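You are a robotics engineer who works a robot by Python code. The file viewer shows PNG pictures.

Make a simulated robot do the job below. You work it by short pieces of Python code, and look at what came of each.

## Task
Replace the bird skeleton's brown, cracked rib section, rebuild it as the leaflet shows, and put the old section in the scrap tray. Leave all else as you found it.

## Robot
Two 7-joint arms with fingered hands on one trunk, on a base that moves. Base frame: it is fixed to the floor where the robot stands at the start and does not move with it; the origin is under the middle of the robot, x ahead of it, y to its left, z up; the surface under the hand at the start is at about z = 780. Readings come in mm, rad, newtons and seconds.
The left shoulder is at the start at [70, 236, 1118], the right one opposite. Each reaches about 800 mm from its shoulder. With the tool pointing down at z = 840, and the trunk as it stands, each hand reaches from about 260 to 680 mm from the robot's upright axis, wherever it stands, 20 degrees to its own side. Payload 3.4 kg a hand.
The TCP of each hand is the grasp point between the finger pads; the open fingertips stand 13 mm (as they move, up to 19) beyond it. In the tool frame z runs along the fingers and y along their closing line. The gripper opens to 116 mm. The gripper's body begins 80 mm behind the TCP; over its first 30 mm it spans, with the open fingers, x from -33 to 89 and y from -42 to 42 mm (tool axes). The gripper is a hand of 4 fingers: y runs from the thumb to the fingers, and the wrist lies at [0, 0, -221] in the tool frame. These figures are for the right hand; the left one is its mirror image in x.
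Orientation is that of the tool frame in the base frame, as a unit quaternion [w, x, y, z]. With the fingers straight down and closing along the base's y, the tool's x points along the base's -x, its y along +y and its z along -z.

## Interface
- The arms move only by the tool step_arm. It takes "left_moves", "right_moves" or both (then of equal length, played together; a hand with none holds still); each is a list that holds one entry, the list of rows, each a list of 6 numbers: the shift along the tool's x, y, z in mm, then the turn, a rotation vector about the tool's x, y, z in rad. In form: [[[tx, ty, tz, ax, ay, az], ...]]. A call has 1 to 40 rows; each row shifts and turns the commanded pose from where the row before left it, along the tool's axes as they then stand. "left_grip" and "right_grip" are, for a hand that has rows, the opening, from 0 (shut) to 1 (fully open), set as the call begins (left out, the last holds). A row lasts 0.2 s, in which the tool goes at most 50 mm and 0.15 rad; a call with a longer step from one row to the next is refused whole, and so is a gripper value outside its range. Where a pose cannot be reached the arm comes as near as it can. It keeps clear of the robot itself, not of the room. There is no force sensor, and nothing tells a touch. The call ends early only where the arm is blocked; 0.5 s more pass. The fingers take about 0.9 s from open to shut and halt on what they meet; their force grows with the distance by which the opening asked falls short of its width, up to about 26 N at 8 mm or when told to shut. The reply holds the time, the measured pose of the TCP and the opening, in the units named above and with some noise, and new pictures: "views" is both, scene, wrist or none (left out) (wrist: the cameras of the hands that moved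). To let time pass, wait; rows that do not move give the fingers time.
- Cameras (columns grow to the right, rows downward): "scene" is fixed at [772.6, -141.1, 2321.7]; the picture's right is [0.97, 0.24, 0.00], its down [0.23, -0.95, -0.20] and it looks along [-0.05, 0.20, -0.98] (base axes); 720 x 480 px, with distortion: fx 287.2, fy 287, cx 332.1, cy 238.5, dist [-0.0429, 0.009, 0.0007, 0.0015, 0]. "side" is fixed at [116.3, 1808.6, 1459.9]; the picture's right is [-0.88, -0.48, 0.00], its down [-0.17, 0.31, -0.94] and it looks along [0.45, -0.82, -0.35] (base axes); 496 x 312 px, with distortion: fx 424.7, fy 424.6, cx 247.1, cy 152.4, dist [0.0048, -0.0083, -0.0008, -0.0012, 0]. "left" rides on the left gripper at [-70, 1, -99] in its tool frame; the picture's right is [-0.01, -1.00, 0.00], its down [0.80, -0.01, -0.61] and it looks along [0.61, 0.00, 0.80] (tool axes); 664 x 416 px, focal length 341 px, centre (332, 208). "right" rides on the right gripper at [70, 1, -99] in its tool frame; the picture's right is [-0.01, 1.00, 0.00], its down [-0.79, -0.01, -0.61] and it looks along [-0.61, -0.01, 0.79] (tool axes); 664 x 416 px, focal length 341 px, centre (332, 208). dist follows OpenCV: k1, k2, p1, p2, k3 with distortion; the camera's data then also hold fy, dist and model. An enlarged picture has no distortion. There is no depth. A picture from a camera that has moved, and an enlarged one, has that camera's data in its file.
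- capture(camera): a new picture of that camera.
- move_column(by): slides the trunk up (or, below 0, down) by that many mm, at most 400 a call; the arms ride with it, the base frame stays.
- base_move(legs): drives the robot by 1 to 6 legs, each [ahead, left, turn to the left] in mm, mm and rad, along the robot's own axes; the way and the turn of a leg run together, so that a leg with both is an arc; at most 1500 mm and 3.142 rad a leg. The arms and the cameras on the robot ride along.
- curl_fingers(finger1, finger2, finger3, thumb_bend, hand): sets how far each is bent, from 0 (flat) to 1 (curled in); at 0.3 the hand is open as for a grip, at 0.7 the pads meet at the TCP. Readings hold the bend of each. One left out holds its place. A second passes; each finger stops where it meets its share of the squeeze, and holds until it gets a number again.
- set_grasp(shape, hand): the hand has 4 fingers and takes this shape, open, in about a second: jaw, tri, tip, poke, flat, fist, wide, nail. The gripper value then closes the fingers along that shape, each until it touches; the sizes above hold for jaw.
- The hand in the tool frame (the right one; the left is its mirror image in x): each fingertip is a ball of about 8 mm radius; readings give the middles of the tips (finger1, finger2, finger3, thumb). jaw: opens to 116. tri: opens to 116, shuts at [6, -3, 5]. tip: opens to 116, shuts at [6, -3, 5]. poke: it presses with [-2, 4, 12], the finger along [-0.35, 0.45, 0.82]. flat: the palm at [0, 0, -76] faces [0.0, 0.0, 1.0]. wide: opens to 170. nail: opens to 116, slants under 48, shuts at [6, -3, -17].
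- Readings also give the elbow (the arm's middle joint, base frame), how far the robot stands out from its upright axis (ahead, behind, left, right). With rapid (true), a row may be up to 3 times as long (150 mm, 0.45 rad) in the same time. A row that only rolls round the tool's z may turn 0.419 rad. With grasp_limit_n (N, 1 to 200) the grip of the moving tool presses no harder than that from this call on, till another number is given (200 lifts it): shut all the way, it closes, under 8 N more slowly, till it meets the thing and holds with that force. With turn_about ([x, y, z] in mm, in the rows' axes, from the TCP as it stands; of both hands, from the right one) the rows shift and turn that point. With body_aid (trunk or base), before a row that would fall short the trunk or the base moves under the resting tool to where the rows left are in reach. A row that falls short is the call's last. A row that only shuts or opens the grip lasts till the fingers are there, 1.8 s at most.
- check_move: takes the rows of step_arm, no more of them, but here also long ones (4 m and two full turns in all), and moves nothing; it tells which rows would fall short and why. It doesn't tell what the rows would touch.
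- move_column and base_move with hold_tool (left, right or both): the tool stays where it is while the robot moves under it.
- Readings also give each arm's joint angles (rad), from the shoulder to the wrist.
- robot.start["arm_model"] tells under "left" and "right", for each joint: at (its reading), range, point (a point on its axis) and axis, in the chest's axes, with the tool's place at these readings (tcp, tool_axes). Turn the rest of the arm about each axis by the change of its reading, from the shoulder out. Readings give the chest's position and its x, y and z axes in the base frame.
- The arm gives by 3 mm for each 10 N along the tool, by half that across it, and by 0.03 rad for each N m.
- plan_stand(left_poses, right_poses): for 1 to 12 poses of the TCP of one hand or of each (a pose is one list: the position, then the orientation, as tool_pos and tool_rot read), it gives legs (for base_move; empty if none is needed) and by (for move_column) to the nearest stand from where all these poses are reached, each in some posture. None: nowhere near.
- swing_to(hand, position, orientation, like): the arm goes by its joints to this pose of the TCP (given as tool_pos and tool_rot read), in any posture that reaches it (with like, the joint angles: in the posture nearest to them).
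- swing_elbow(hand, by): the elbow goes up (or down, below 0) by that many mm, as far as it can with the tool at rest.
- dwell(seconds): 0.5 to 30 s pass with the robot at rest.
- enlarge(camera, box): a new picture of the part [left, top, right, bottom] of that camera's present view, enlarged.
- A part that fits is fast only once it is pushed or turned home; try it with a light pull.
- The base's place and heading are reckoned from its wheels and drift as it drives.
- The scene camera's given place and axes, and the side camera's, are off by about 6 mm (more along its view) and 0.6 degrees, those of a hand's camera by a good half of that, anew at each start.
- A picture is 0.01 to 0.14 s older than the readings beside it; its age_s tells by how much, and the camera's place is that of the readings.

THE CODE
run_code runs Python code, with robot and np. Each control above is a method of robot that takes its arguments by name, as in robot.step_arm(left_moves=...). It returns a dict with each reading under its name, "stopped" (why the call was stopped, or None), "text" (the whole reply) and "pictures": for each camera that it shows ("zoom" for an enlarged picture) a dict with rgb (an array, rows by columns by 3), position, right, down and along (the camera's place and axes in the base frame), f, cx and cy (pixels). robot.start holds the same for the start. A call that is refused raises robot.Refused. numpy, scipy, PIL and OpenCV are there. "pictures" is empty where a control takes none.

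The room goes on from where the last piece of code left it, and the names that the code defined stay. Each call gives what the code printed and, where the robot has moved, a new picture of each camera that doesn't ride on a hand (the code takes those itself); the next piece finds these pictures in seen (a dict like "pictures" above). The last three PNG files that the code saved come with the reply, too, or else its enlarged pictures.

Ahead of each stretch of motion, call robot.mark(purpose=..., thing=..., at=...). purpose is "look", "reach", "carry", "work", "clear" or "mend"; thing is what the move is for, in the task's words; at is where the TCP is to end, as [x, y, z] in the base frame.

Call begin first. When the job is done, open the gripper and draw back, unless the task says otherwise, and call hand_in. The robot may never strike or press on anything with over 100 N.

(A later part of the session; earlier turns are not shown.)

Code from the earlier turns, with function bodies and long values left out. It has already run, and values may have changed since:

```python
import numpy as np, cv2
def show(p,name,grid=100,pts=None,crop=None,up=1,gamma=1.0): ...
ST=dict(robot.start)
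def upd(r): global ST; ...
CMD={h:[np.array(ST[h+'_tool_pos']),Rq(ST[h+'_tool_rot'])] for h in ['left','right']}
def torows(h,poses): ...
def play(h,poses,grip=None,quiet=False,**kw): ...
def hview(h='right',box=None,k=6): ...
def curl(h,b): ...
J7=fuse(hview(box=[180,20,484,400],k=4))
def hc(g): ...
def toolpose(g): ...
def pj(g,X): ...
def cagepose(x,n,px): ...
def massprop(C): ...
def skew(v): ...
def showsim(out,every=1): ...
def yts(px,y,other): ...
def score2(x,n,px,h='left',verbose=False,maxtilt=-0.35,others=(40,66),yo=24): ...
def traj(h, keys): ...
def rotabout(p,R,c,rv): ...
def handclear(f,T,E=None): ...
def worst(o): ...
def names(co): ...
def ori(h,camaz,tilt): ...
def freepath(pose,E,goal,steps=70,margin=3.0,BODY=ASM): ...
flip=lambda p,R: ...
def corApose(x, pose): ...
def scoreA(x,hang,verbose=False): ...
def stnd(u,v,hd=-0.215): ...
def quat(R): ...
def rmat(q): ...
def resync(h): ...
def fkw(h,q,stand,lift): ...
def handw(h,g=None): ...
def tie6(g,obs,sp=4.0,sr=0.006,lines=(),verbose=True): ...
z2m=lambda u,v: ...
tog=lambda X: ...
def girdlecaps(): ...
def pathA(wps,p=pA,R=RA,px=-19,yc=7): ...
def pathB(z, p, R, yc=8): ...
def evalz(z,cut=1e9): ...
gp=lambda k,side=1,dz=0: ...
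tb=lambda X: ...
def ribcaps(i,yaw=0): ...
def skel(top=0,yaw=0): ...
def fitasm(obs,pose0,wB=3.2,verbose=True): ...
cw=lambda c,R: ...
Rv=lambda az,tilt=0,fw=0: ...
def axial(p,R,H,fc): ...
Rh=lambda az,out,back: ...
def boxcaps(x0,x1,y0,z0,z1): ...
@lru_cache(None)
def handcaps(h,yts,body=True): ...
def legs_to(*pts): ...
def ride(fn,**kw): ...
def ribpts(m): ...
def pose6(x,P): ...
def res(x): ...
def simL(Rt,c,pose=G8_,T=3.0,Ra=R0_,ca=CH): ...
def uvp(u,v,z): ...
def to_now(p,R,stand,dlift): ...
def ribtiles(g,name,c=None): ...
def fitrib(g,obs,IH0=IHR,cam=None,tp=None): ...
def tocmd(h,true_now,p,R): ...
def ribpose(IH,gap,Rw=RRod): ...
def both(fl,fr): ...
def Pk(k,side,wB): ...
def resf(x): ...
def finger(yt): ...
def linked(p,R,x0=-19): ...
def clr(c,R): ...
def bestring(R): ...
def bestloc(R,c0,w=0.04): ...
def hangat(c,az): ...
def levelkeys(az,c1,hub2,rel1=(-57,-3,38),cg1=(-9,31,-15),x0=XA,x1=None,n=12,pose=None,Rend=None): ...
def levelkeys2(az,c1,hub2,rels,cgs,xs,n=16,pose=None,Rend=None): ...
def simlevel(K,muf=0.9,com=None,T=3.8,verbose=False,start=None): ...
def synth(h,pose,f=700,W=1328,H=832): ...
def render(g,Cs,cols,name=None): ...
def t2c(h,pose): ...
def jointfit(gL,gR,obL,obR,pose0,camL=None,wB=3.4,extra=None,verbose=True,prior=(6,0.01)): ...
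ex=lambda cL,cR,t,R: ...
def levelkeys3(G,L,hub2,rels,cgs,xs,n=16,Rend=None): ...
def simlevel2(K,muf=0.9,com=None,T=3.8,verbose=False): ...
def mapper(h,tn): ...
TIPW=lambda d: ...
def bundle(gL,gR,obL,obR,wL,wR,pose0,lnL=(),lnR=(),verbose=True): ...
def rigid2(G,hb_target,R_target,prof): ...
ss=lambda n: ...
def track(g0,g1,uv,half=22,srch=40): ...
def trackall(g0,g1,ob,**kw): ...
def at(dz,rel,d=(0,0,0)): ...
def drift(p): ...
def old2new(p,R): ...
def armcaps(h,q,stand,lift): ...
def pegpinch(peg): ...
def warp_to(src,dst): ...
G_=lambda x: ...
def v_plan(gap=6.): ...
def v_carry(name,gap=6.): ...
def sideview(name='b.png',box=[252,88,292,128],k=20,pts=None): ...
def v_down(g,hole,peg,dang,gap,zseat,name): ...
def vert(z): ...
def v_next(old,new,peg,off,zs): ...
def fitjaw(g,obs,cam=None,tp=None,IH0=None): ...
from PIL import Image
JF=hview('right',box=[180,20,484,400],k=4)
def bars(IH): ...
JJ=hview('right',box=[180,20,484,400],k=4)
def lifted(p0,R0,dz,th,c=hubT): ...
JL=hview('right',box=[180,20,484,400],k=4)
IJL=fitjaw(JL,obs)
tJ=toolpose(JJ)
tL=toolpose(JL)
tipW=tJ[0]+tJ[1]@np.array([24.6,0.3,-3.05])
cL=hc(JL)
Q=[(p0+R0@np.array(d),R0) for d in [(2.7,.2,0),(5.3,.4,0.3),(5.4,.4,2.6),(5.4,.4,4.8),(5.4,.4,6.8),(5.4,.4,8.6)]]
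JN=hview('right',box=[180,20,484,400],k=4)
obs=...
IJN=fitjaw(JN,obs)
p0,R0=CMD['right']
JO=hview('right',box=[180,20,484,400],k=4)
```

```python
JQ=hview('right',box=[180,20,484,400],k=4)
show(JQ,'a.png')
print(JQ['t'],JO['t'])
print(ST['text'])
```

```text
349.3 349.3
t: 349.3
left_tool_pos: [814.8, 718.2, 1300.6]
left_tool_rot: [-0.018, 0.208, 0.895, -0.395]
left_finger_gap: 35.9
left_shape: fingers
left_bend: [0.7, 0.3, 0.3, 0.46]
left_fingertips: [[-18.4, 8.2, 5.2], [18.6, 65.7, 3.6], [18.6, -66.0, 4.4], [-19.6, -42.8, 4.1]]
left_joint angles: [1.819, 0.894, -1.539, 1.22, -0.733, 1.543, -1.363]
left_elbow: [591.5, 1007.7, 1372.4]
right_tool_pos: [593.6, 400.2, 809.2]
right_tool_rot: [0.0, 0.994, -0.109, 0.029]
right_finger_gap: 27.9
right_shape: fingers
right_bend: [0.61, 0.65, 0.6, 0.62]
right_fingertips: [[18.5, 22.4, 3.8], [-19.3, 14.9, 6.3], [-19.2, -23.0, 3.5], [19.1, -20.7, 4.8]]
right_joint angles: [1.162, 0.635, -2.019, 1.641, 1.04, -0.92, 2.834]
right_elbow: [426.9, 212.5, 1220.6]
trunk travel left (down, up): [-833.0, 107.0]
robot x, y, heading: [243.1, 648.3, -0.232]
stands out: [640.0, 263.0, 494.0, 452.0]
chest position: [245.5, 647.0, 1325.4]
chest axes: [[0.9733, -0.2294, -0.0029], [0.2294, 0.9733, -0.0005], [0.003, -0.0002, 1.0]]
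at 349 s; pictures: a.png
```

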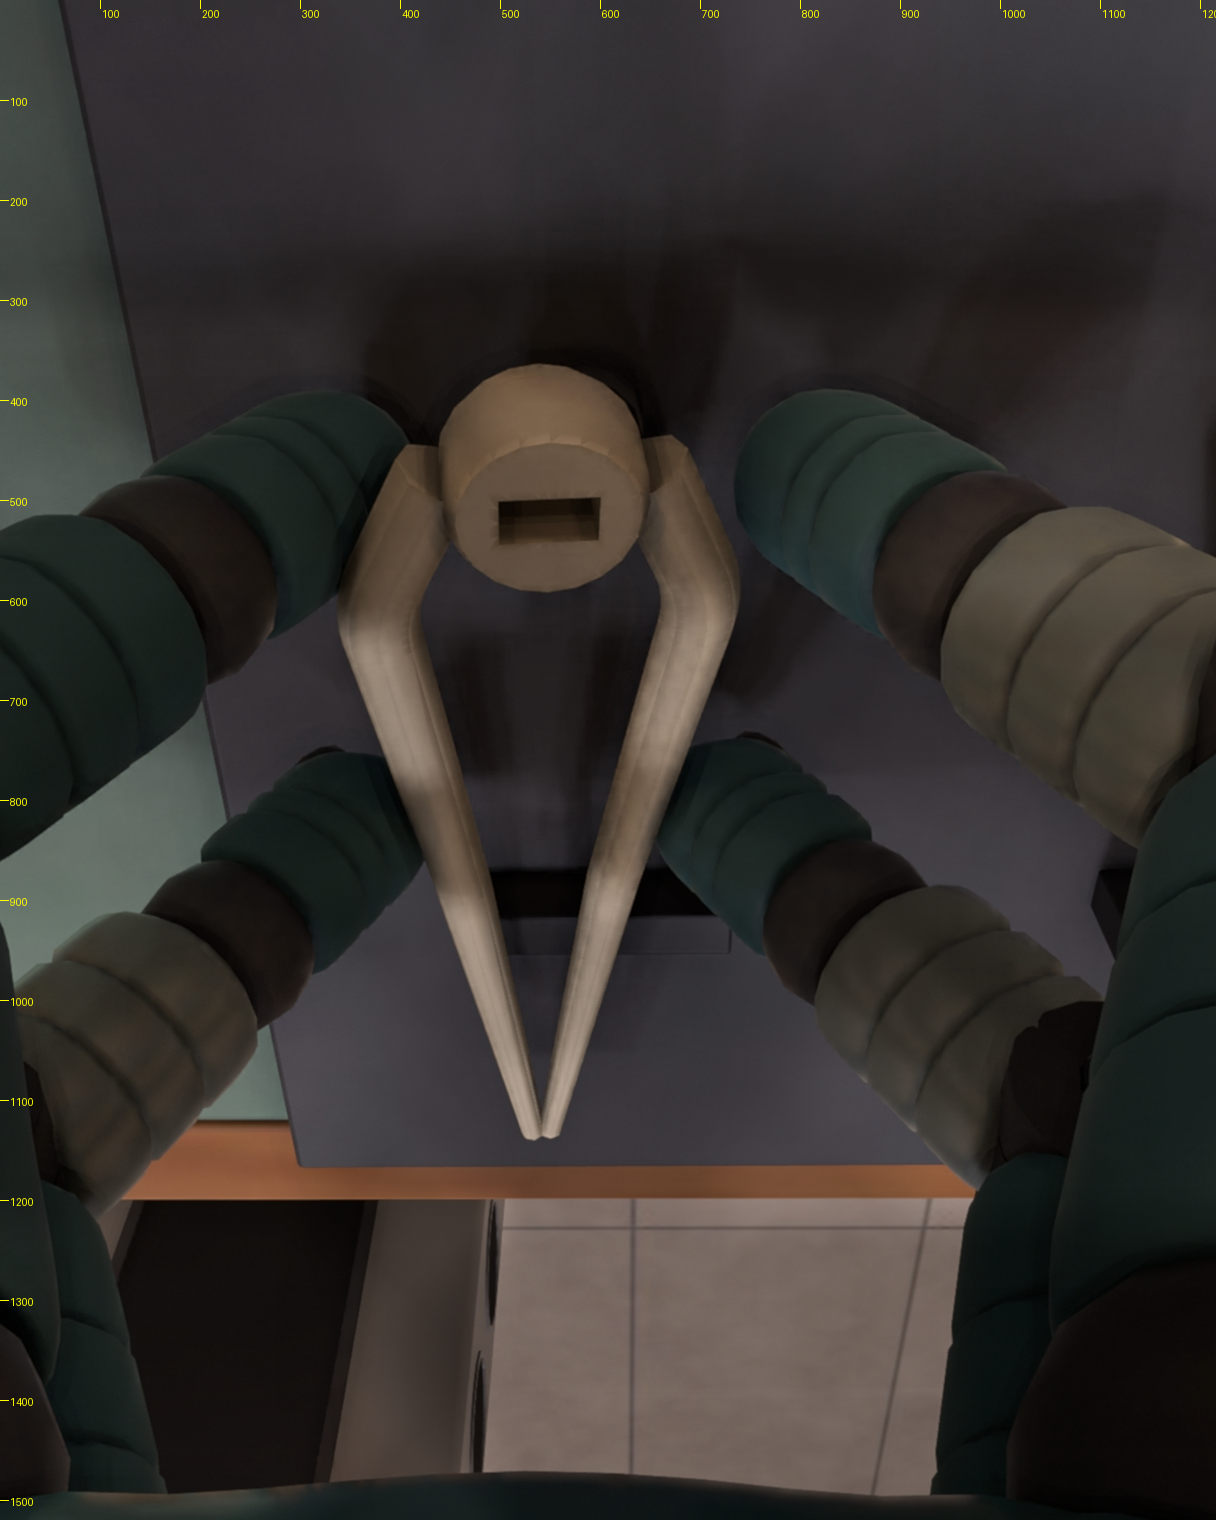

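```python
obs=dict(bl=(498.5,502),br=(601,497),fl=(499,545),fr=(599,540),tipL=(533,1136),tipR=(551,1135),rootL=(411,445),rootR=(671,436))
IJQ=fitjaw(JQ,obs); bars(IJQ)
def ballpts(g,c,r=8.0,n=60):
    cam=hc(g); tp,tR=toolpose(g)
    C=tp+tR@np.array(c); o=np.array(cam['position']) if isinstance(cam,dict) else None
    d=C-o; L=np.linalg.norm(d); d/=L
    a=np.cross(d,[0,0,1.]); a/=np.linalg.norm(a); b=np.cross(d,a)
    rr=r*np.sqrt(1-(r/L)**2); C2=C-d*r*r/L
    return np.array([pj(cam,C2+rr*(np.cos(t)*a+np.sin(t)*b)) for t in np.linspace(0,2*np.pi,n)])
pts=np.vstack([ballpts(JQ,c) for c in ST['right_fingertips']])
show(JQ,'a.png',crop=[150,330,1000,1050],up=1.6,gamma=0.7,pts=pts)
pts=np.vstack([ballpts(J7,c) for c in [(19,20.2,5),(-19,17.3,5),(-19,-18.8,5),(19,-21.1,5)]])
show(J7,'b.png',crop=[150,330,1000,1050],up=1.6,gamma=0.7,pts=pts)
```

```text
res [-1.7 -3.2 -0.1 -1.6 -0.6  0.3  0.6  1.4 -0.  -0.2  0.5 -0.5  2.   5.   3.2  4.7  5.8] 
 hub top in tool [23.36 -1.64 -9.13] rot [6.62 6.79 2.05] sd [0.25 0.04 0.49 0.47 0.2  0.11]
nearL [ 18.3 -13.3  -5.3]; nearR [17.6  8.5 -2.7]; farL [-19.5 -11.7  -0.3]; farR [-20.    3.6   1.5];
at 349 s; pictures: a.png, b.png
```

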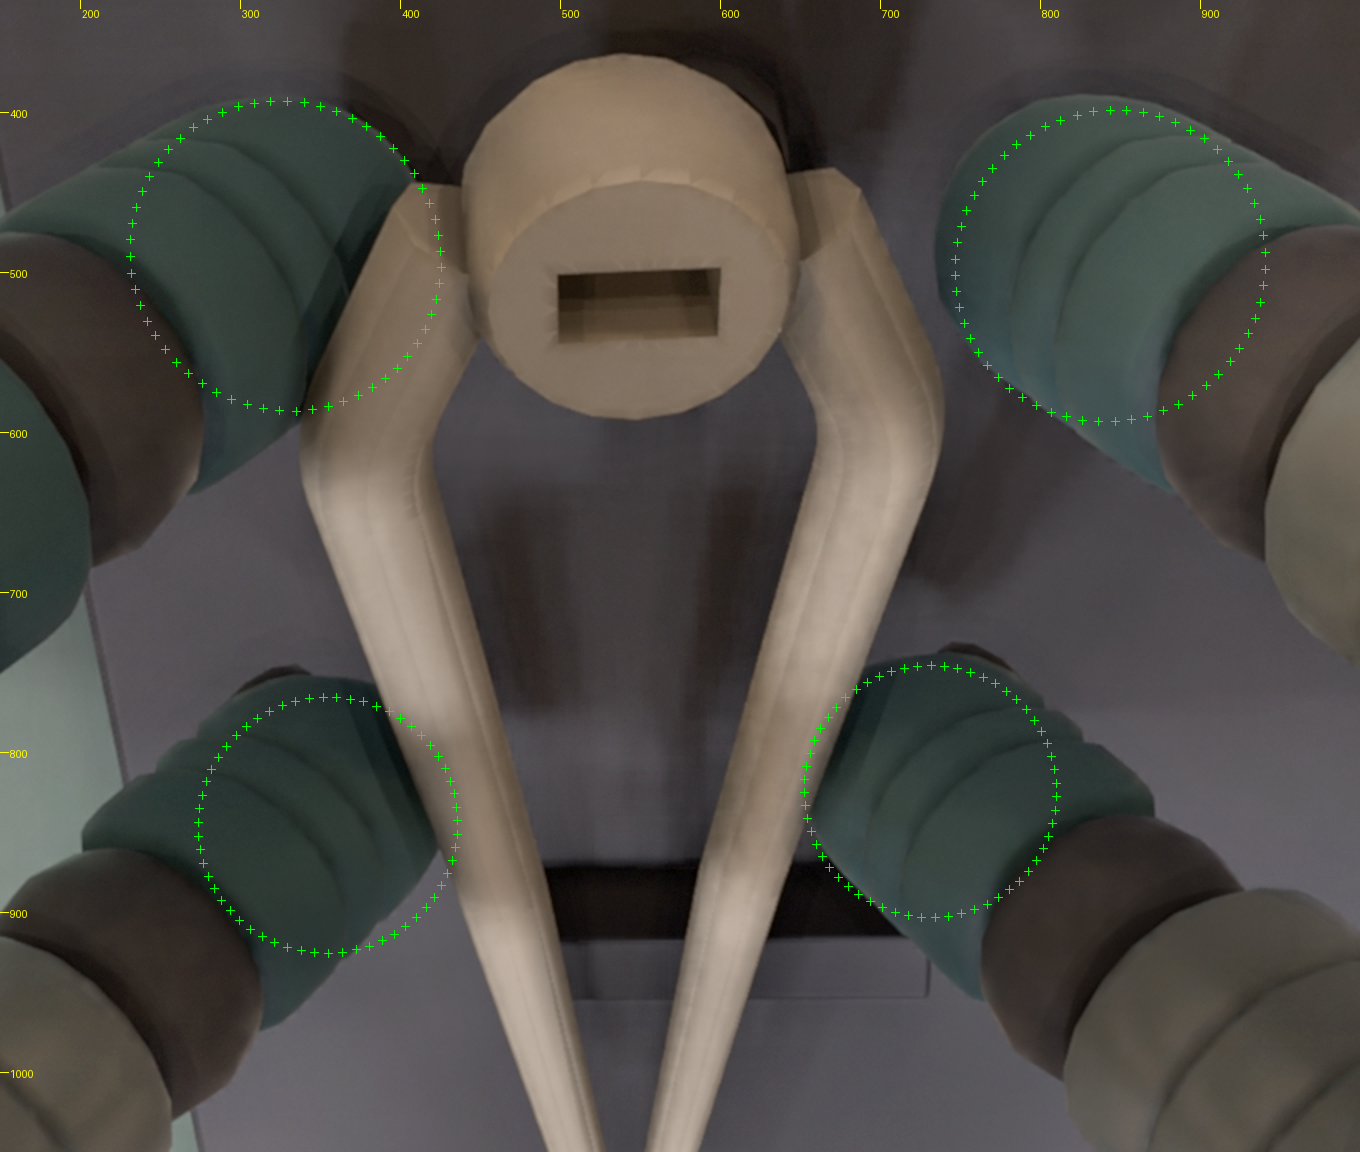

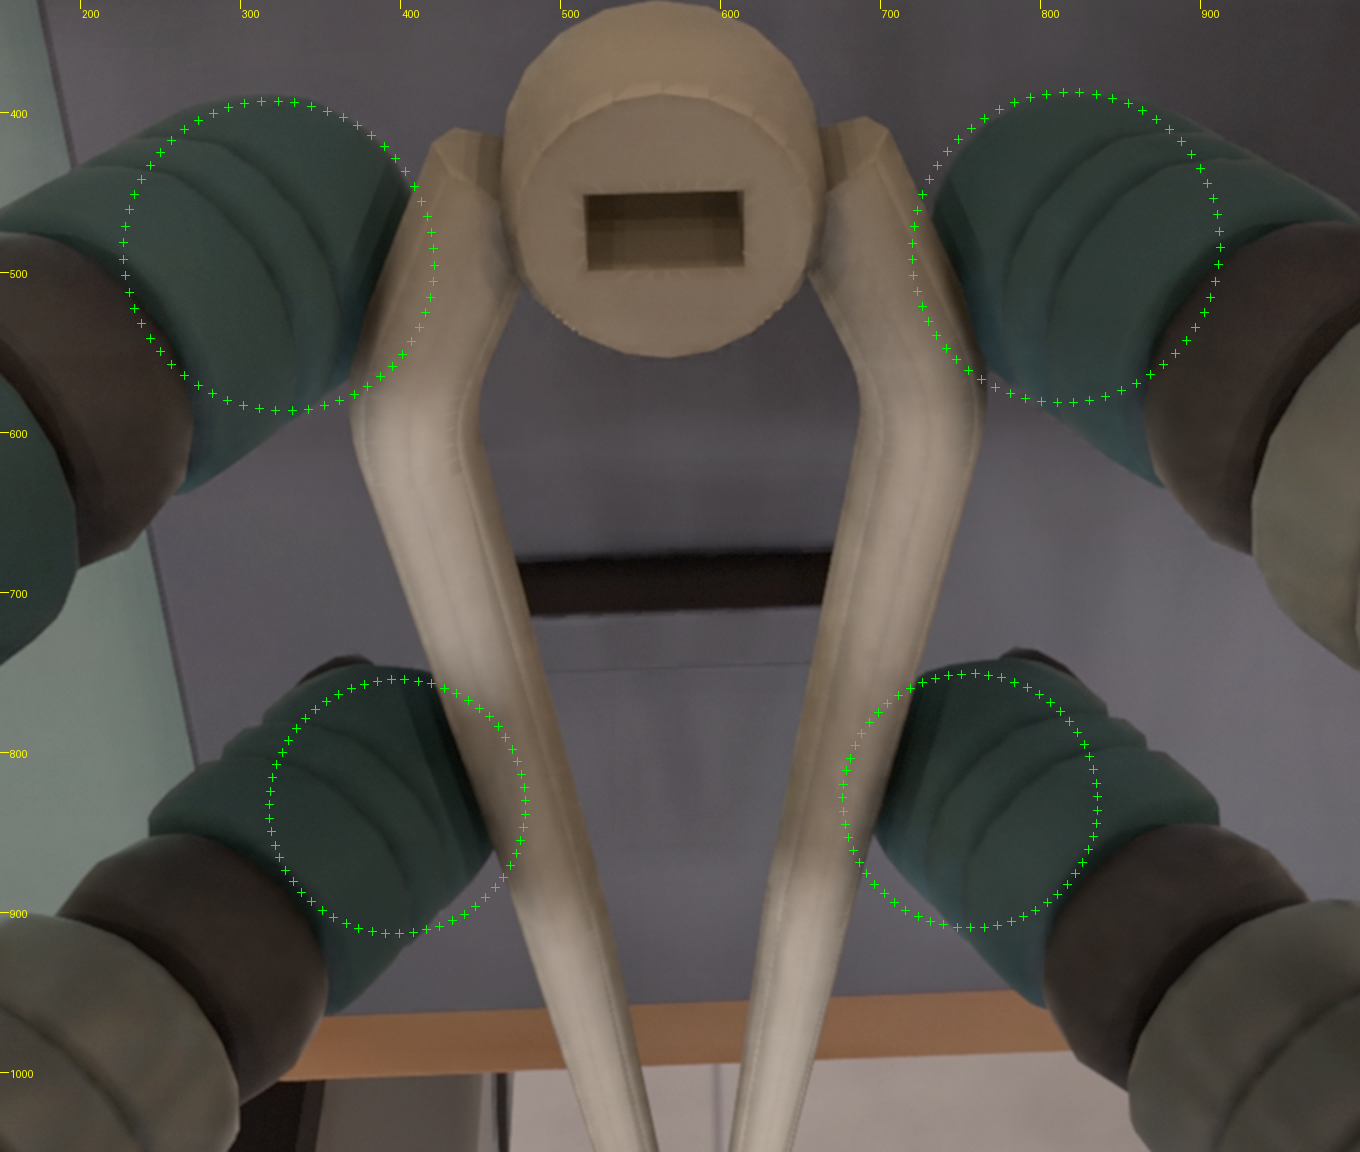

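```python
robot.mark(purpose='mend',thing='jaw',at=[float(x) for x in CMD['right'][0]])
r=robot.curl_fingers(finger1=.640,hand='right'); upd(r)
print(ST['t'],ST['right_tool_pos'],ST['right_fingertips'],ST['right_bend'])
JR=hview('right',box=[180,20,484,400],k=4)
show(JR,'a.png')
```

```text
350.6 [593.6, 400.2, 809.2] [[18.8, 17.0, 4.5], [-19.4, 19.4, 3.7], [-19.2, -19.3, 4.6], [19.1, -20.7, 4.8]] [0.64, 0.63, 0.62, 0.62]
at 351 s; pictures: scene, side, a.png
```

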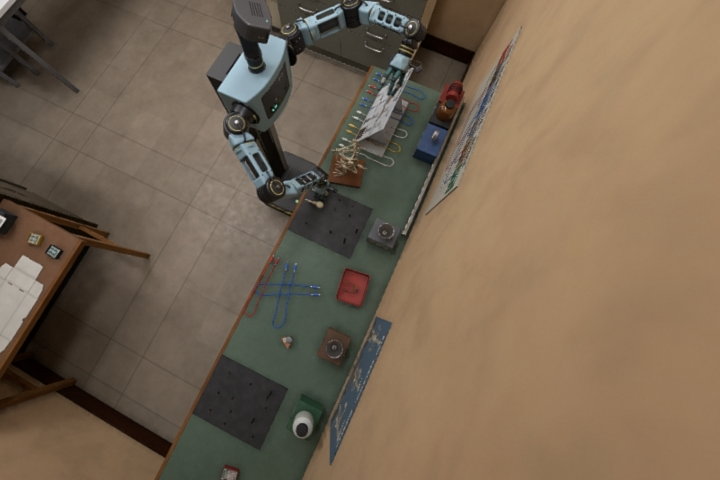

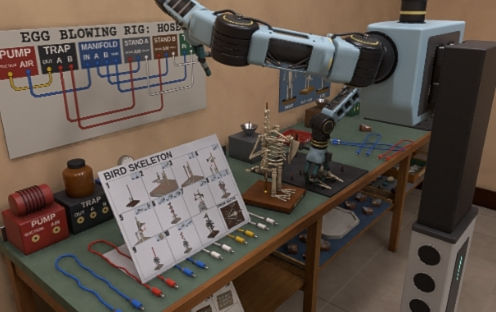

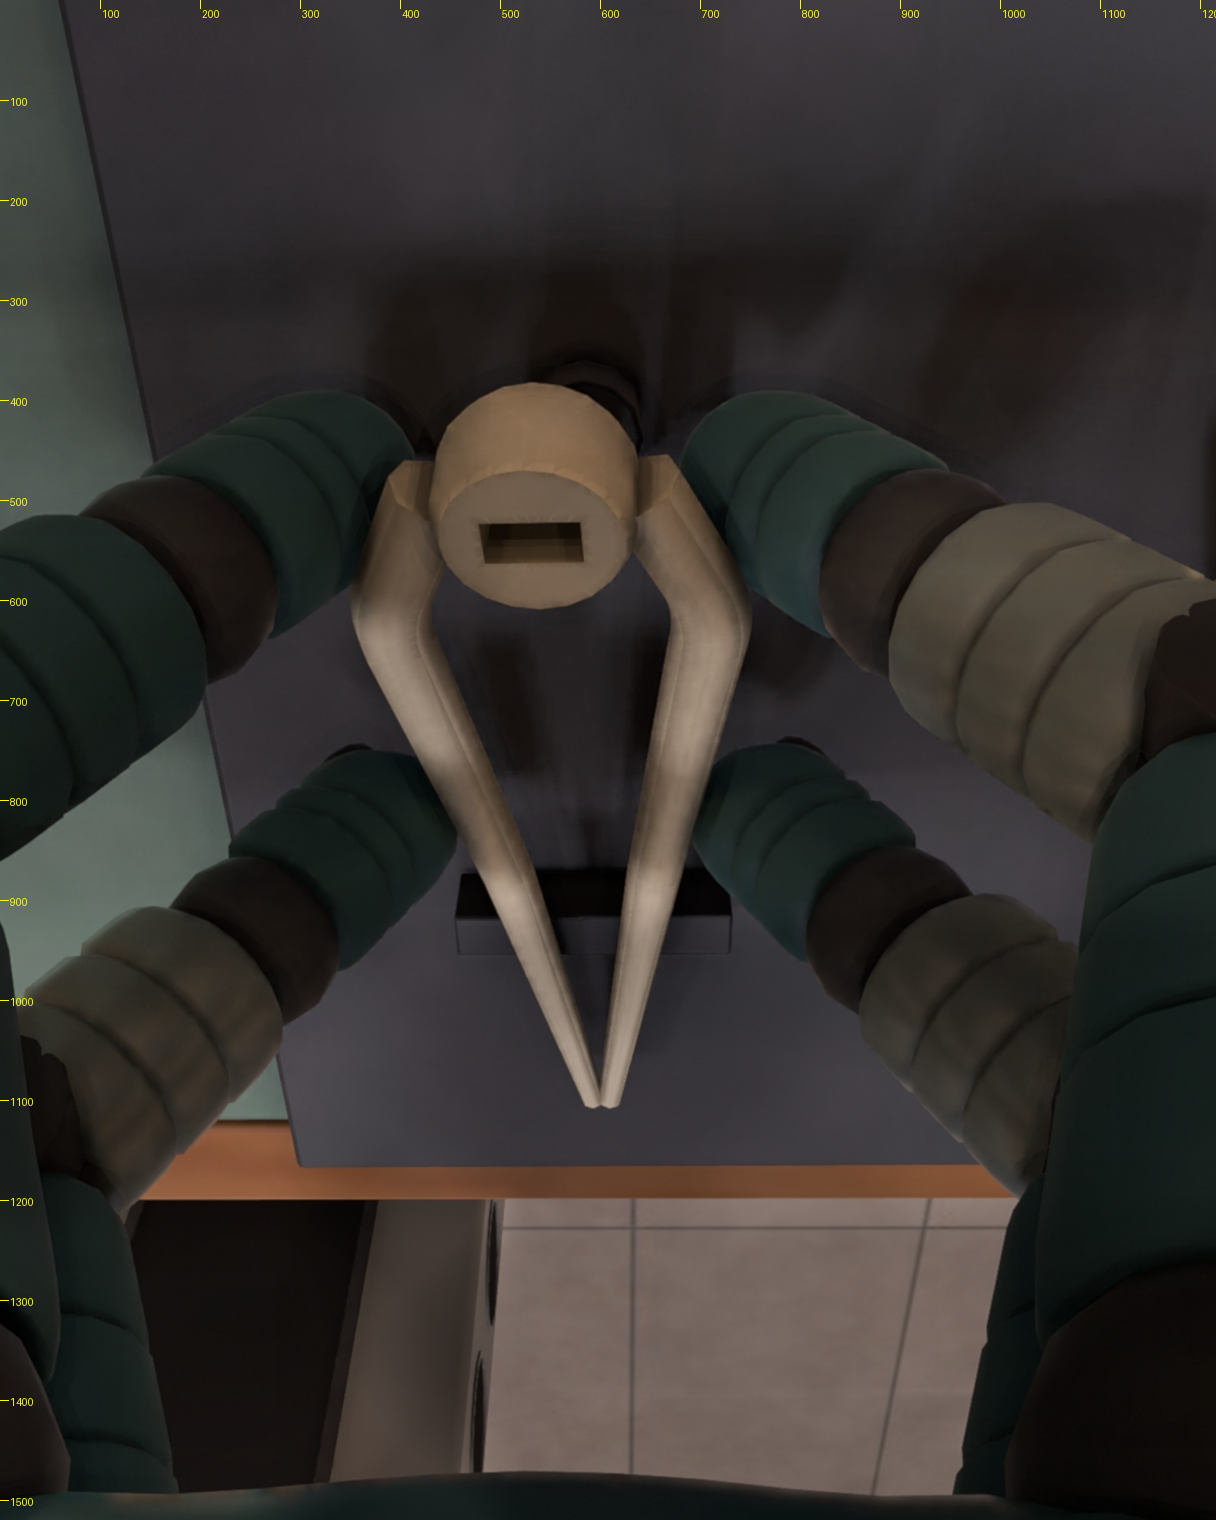

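```python
obs=dict(bl=(479,523.5),br=(580.5,522),fl=(486,563),fr=(584.5,562),tipL=(593,1105),tipR=(611,1105),rootL=(404,461),rootR=(667,455))
IJR=fitjaw(JR,obs); bars(IJR)
pts=np.vstack([ballpts(JR,c) for c in ST['right_fingertips']])
show(JR,'a.png',crop=[150,330,1000,1150],up=1.5,gamma=0.7,pts=pts)
tR_=toolpose(JR)
for q in [(0,0,-10.4),(-55,0,-7.5),(-94,0,-7)]:
    print(q, tR_[0]+tR_[1]@(IJR[0]+IJR[1]@np.array(q)))
print(tipW)
```

```text
res [-0.8 -2.7  1.7 -3.4 -1.7  1.6  0.9  0.5 -0.1 -0.5  0.1 -0.4  0.2  6.3 -0.3  6.2 -2.2] 
 hub top in tool [22.02 -2.91 -9.94] rot [-2.49 10.15 -2.16] sd [0.26 0.04 0.49 0.44 0.19 0.11]
nearL [ 16.5 -13.4  -4. ]; nearR [17.3  8.5 -5. ]; farL [-20.7  -8.6   2.8]; farR [-20.2   6.8   2. ]; 
(0, 0, -10.4) [616.45 397.93 811.79]
(-55, 0, -7.5) [563.13 407.5  801.88]
(-94, 0, -7) [525.66 414.15 793.34]
[610.45 396.81 805.53]
at 351 s; pictures: a.png
```

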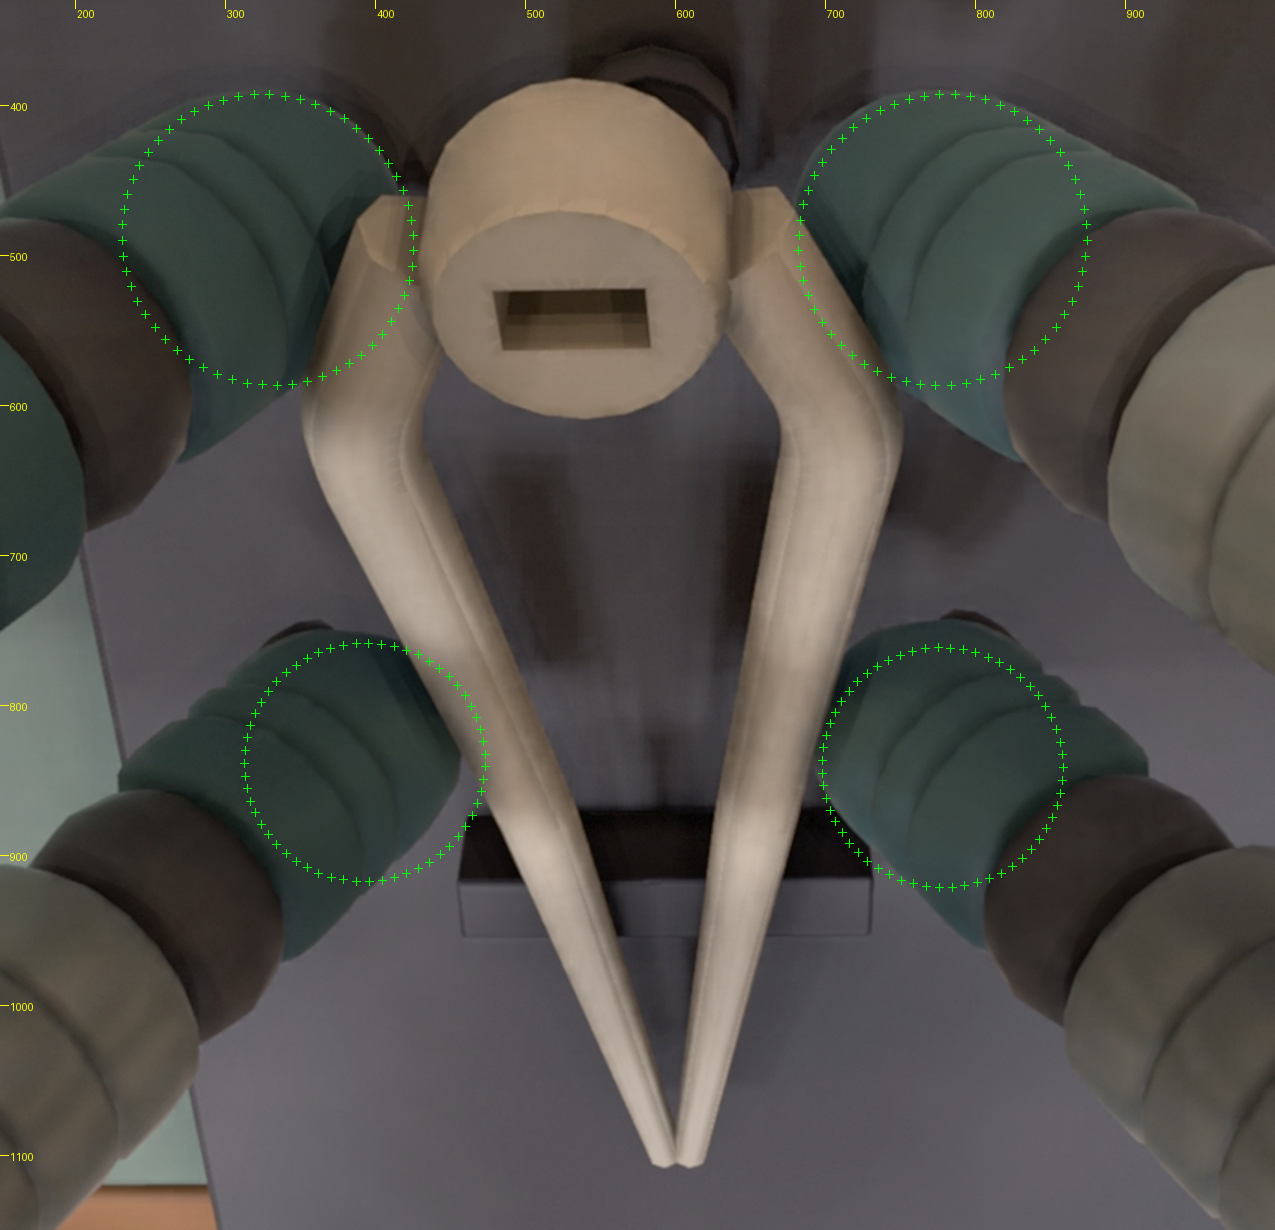

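```python
r=robot.curl_fingers(finger1=.620,hand='right'); upd(r)
print(ST['t'],ST['right_tool_pos'],ST['right_fingertips'],ST['right_bend'])
JS=hview('right',box=[180,20,484,400],k=4)
show(JS,'a.png')
```

```text
352.0 [593.6, 400.2, 809.2] [[19.3, 19.7, 3.5], [-18.5, 17.3, 4.9], [-18.8, -20.3, 2.8], [19.1, -20.7, 4.8]] [0.62, 0.63, 0.62, 0.62]
at 352 s; pictures: scene, side, a.png
```

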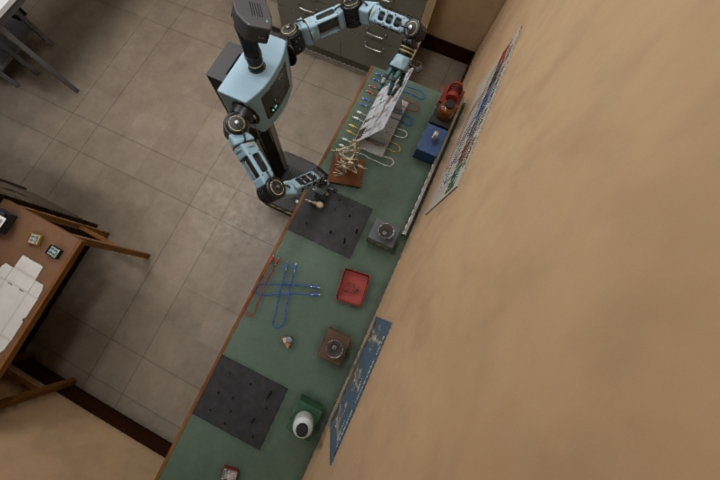

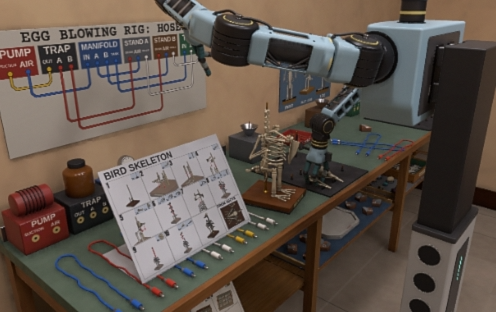

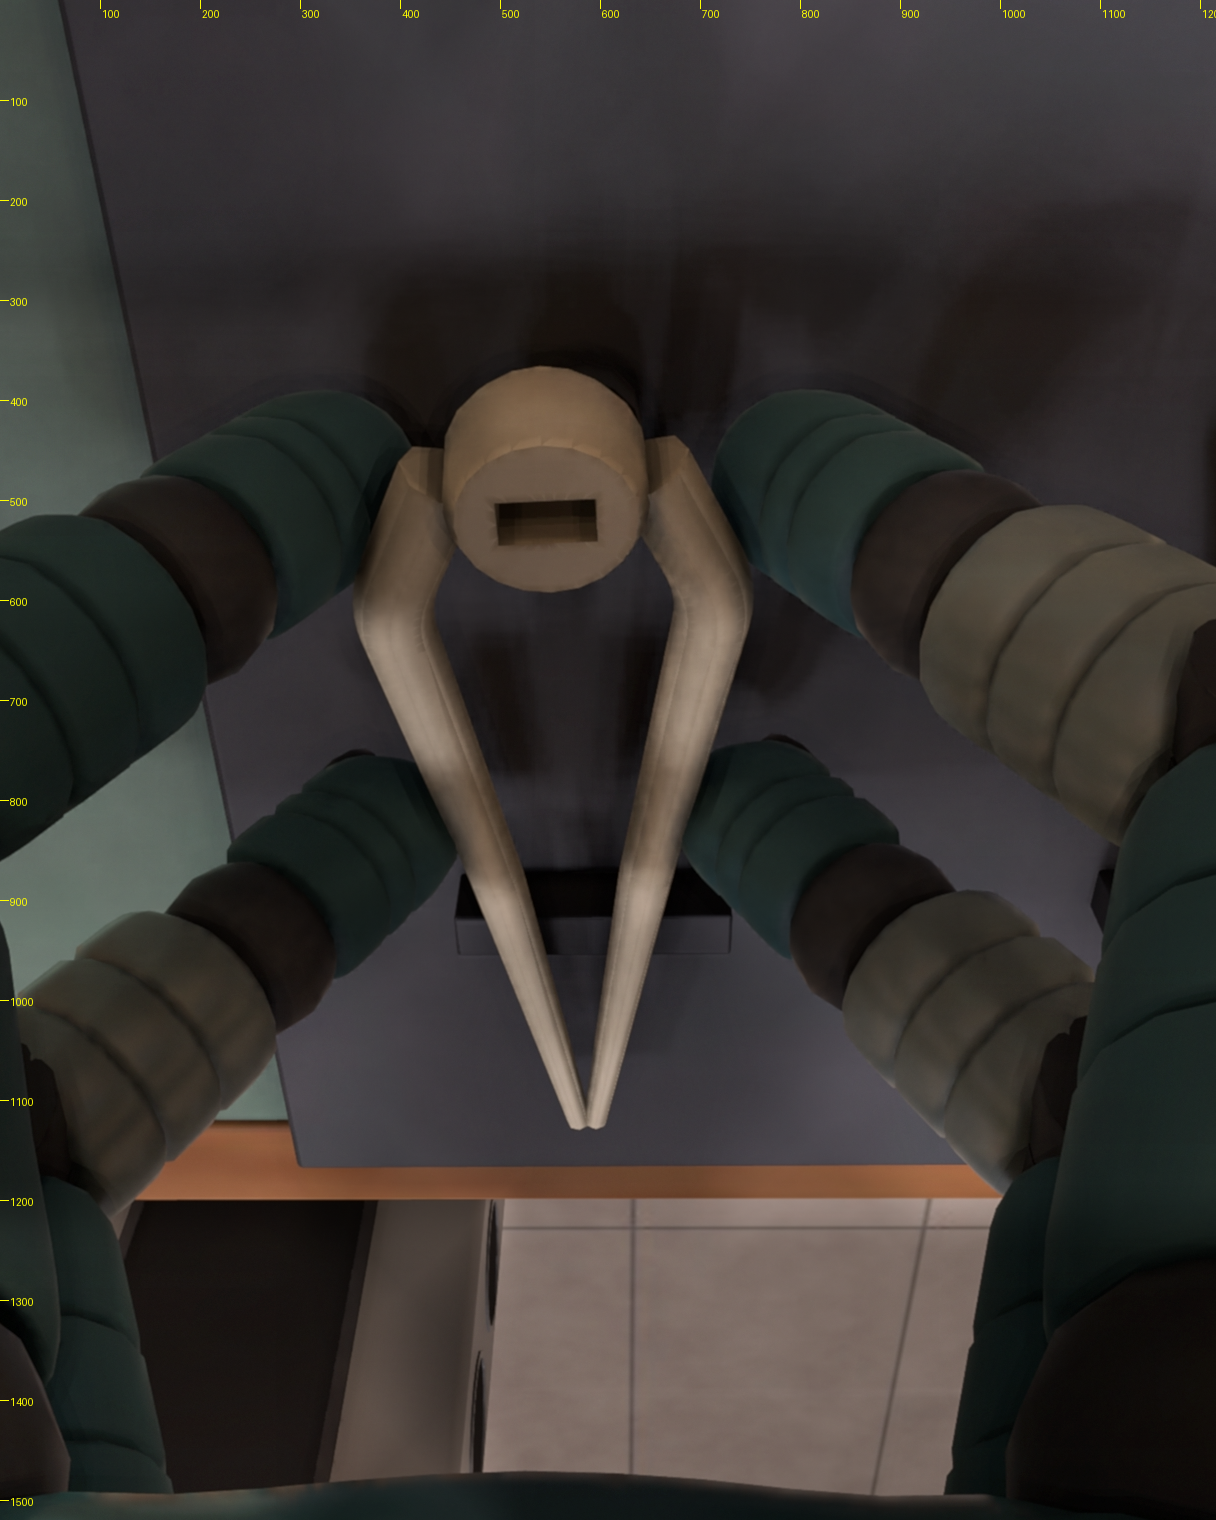

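```python
obs=dict(bl=(495.5,503.5),br=(596,499),fl=(499,545.5),fr=(598,541),tipL=(579,1126),tipR=(597,1125),rootL=(414,447),rootR=(673,436))
IJS=fitjaw(JS,obs); bars(IJS)
out=[]
for i in range(3):
    r=robot.dwell(seconds=0.5); upd(r)
    g=hview('right',box=[180,20,484,400],k=4)
    print(ST['t'],ST['right_fingertips'],ST['right_bend'])
    out.append(g)
JT=out[-1]
im=np.hstack([(255*(g['rgb'][330:1250,250:850]/255.)**0.7).astype(np.uint8) for g in out])
Image.fromarray(im).save('c.png')
```

```text
res [-1.8 -2.6  0.9 -2.5 -0.6  0.8  0.4  0.9 -0.1 -0.4  0.3 -0.3  1.4  5.5  1.6  5.1  1.7] 
 hub top in tool [22.64 -1.87 -7.93] rot [ 1.93  7.1  -1.02] sd [0.26 0.04 0.5  0.48 0.2  0.11]
nearL [ 17.  -12.9  -3.1]; nearR [17.5  9.  -2.4]; farL [-20.6  -9.    1.9]; farR [-20.3   6.4   2.4]; 
352.5 [[19.3, 19.7, 3.5], [-18.5, 17.3, 4.9], [-18.8, -20.3, 2.8], [19.1, -20.7, 4.8]] [0.62, 0.64, 0.62, 0.62]
353.0 [[19.3, 19.7, 3.5], [-18.5, 17.3, 4.9], [-18.8, -20.3, 2.8], [19.1, -20.7, 4.8]] [0.62, 0.64, 0.62, 0.62]
353.5 [[19.3, 19.7, 3.5], [-18.5, 17.3, 4.9], [-18.8, -20.3, 2.8], [19.1, -20.7, 4.8]] [0.62, 0.64, 0.62, 0.62]
at 353 s; pictures: scene, side, c.png
```

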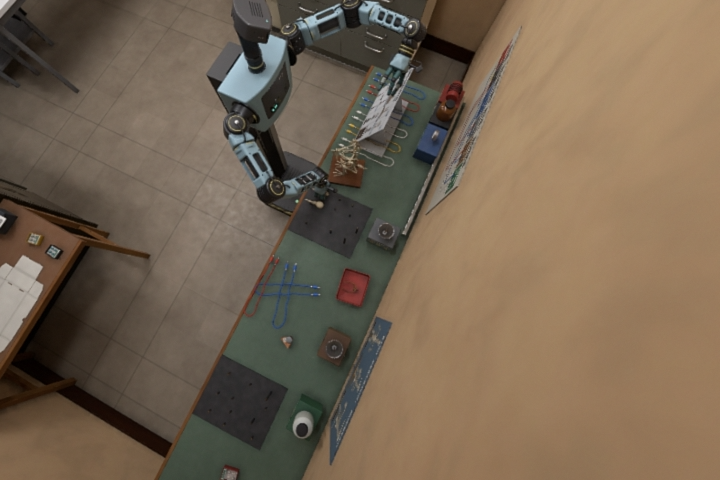

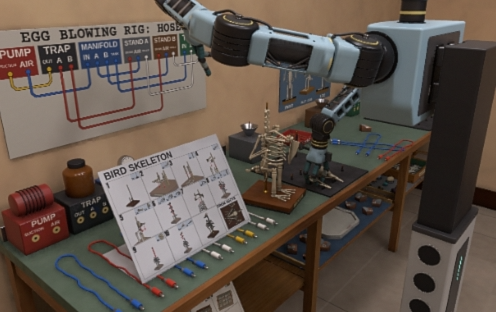

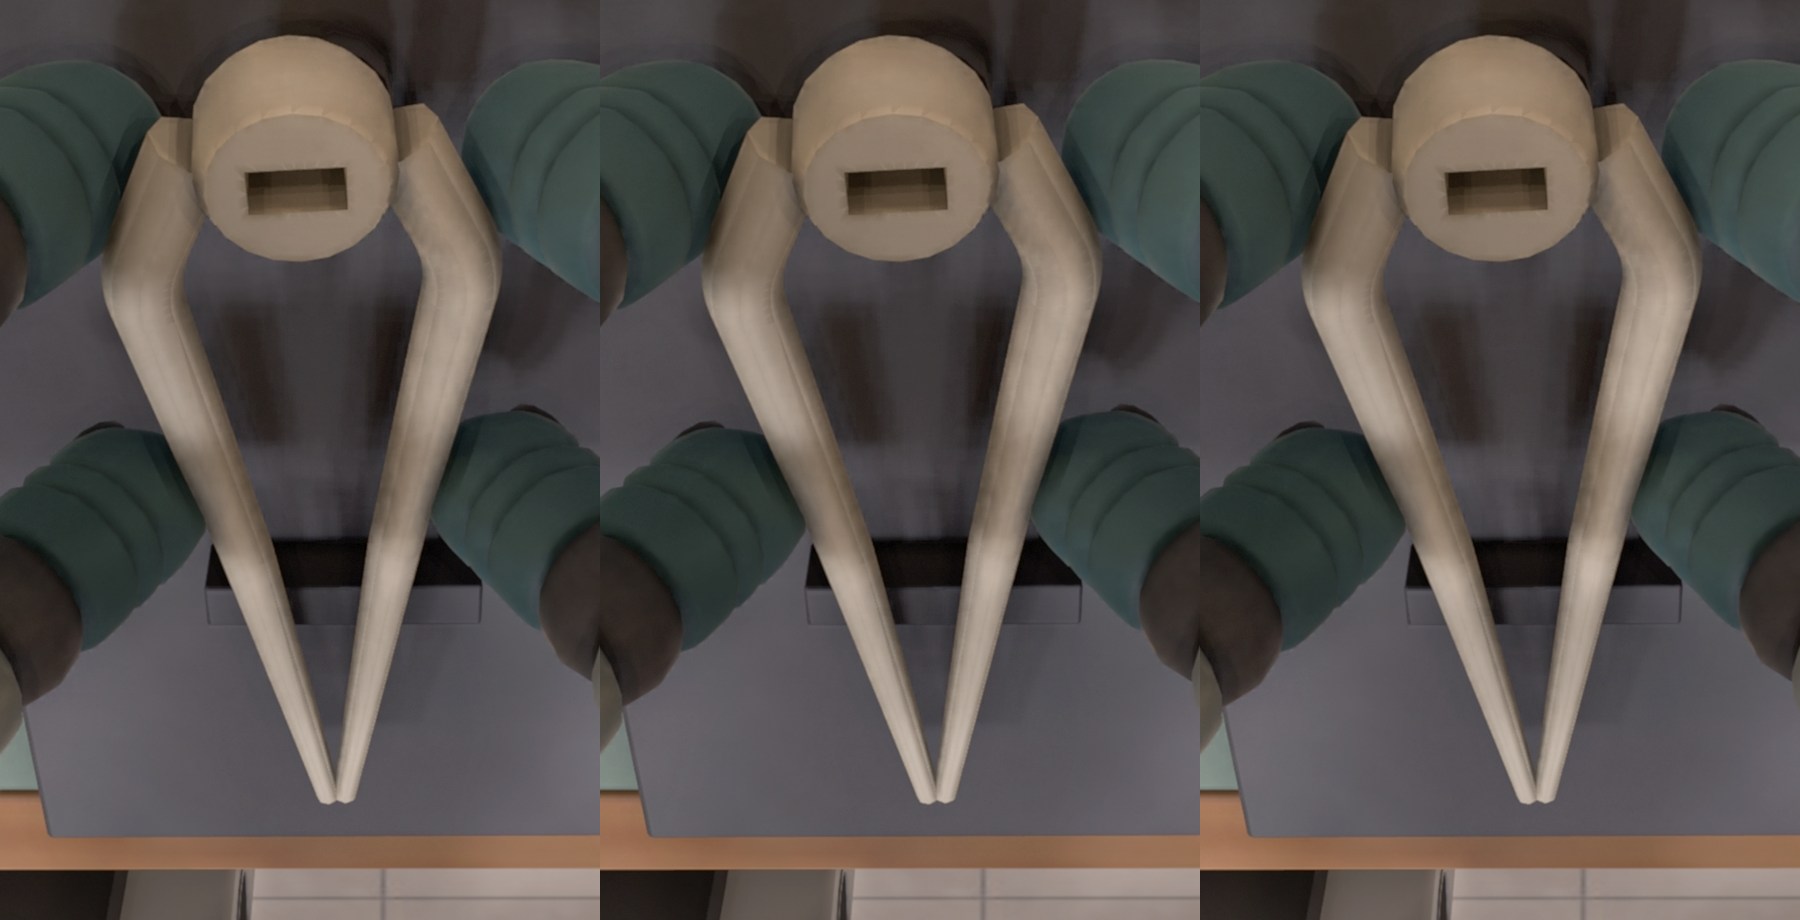

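```python
p0,R0=CMD['right']
Q=[lifted(p0,R0,dz,th,c=np.array([19,0,5.])) for dz,th in [(-.4,1.7),(-.9,3.4),(-1.3,5.0)]]
rows=torows('right',Q)
print(robot.check_move(right_moves=[rows])['text'][:400] if isinstance(rows[0][0],float) else rows)
```

```text
every row is in reach
right fingertips at the last pose, as now bent (base frame): [[608.0, 377.0, 806.0], [572.0, 388.0, 799.0], [580.0, 424.0, 801.0], [617.0, 417.0, 805.0]]
at 353 s; pictures: scene, side
```

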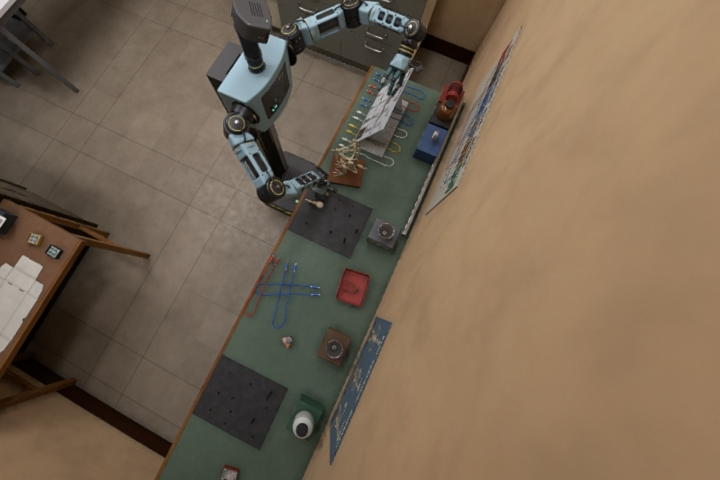

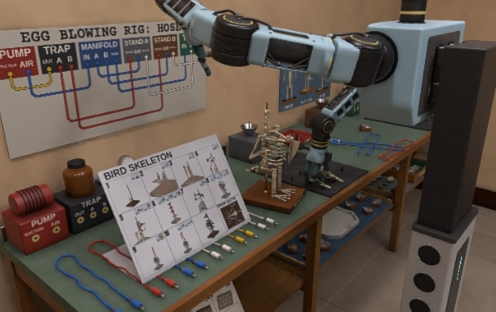

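```python
robot.mark(purpose='mend',thing='jaw',at=[float(x) for x in Q[-1][0]])
r=play('right',Q)
JU=hview('right',box=[180,20,484,400],k=4)
print(ST['right_fingertips'],ST['right_bend'])
show(JU,'a.png')
```

```text
right t 354.5 pos [593.1 400.5 807.6] off [ 3.35 -0.75 -1.01] rot(mrad) [ 7.42 -2.98 -4.53] gap 25.8 q [1.07, 0.681, -1.944, 1.693, 0.84, -0.939, 2.916]
[[19.3, 19.7, 3.5], [-18.5, 17.3, 4.9], [-18.8, -20.3, 2.8], [19.1, -20.7, 4.8]] [0.62, 0.64, 0.62, 0.62]
at 354 s; pictures: scene, side, a.png
```

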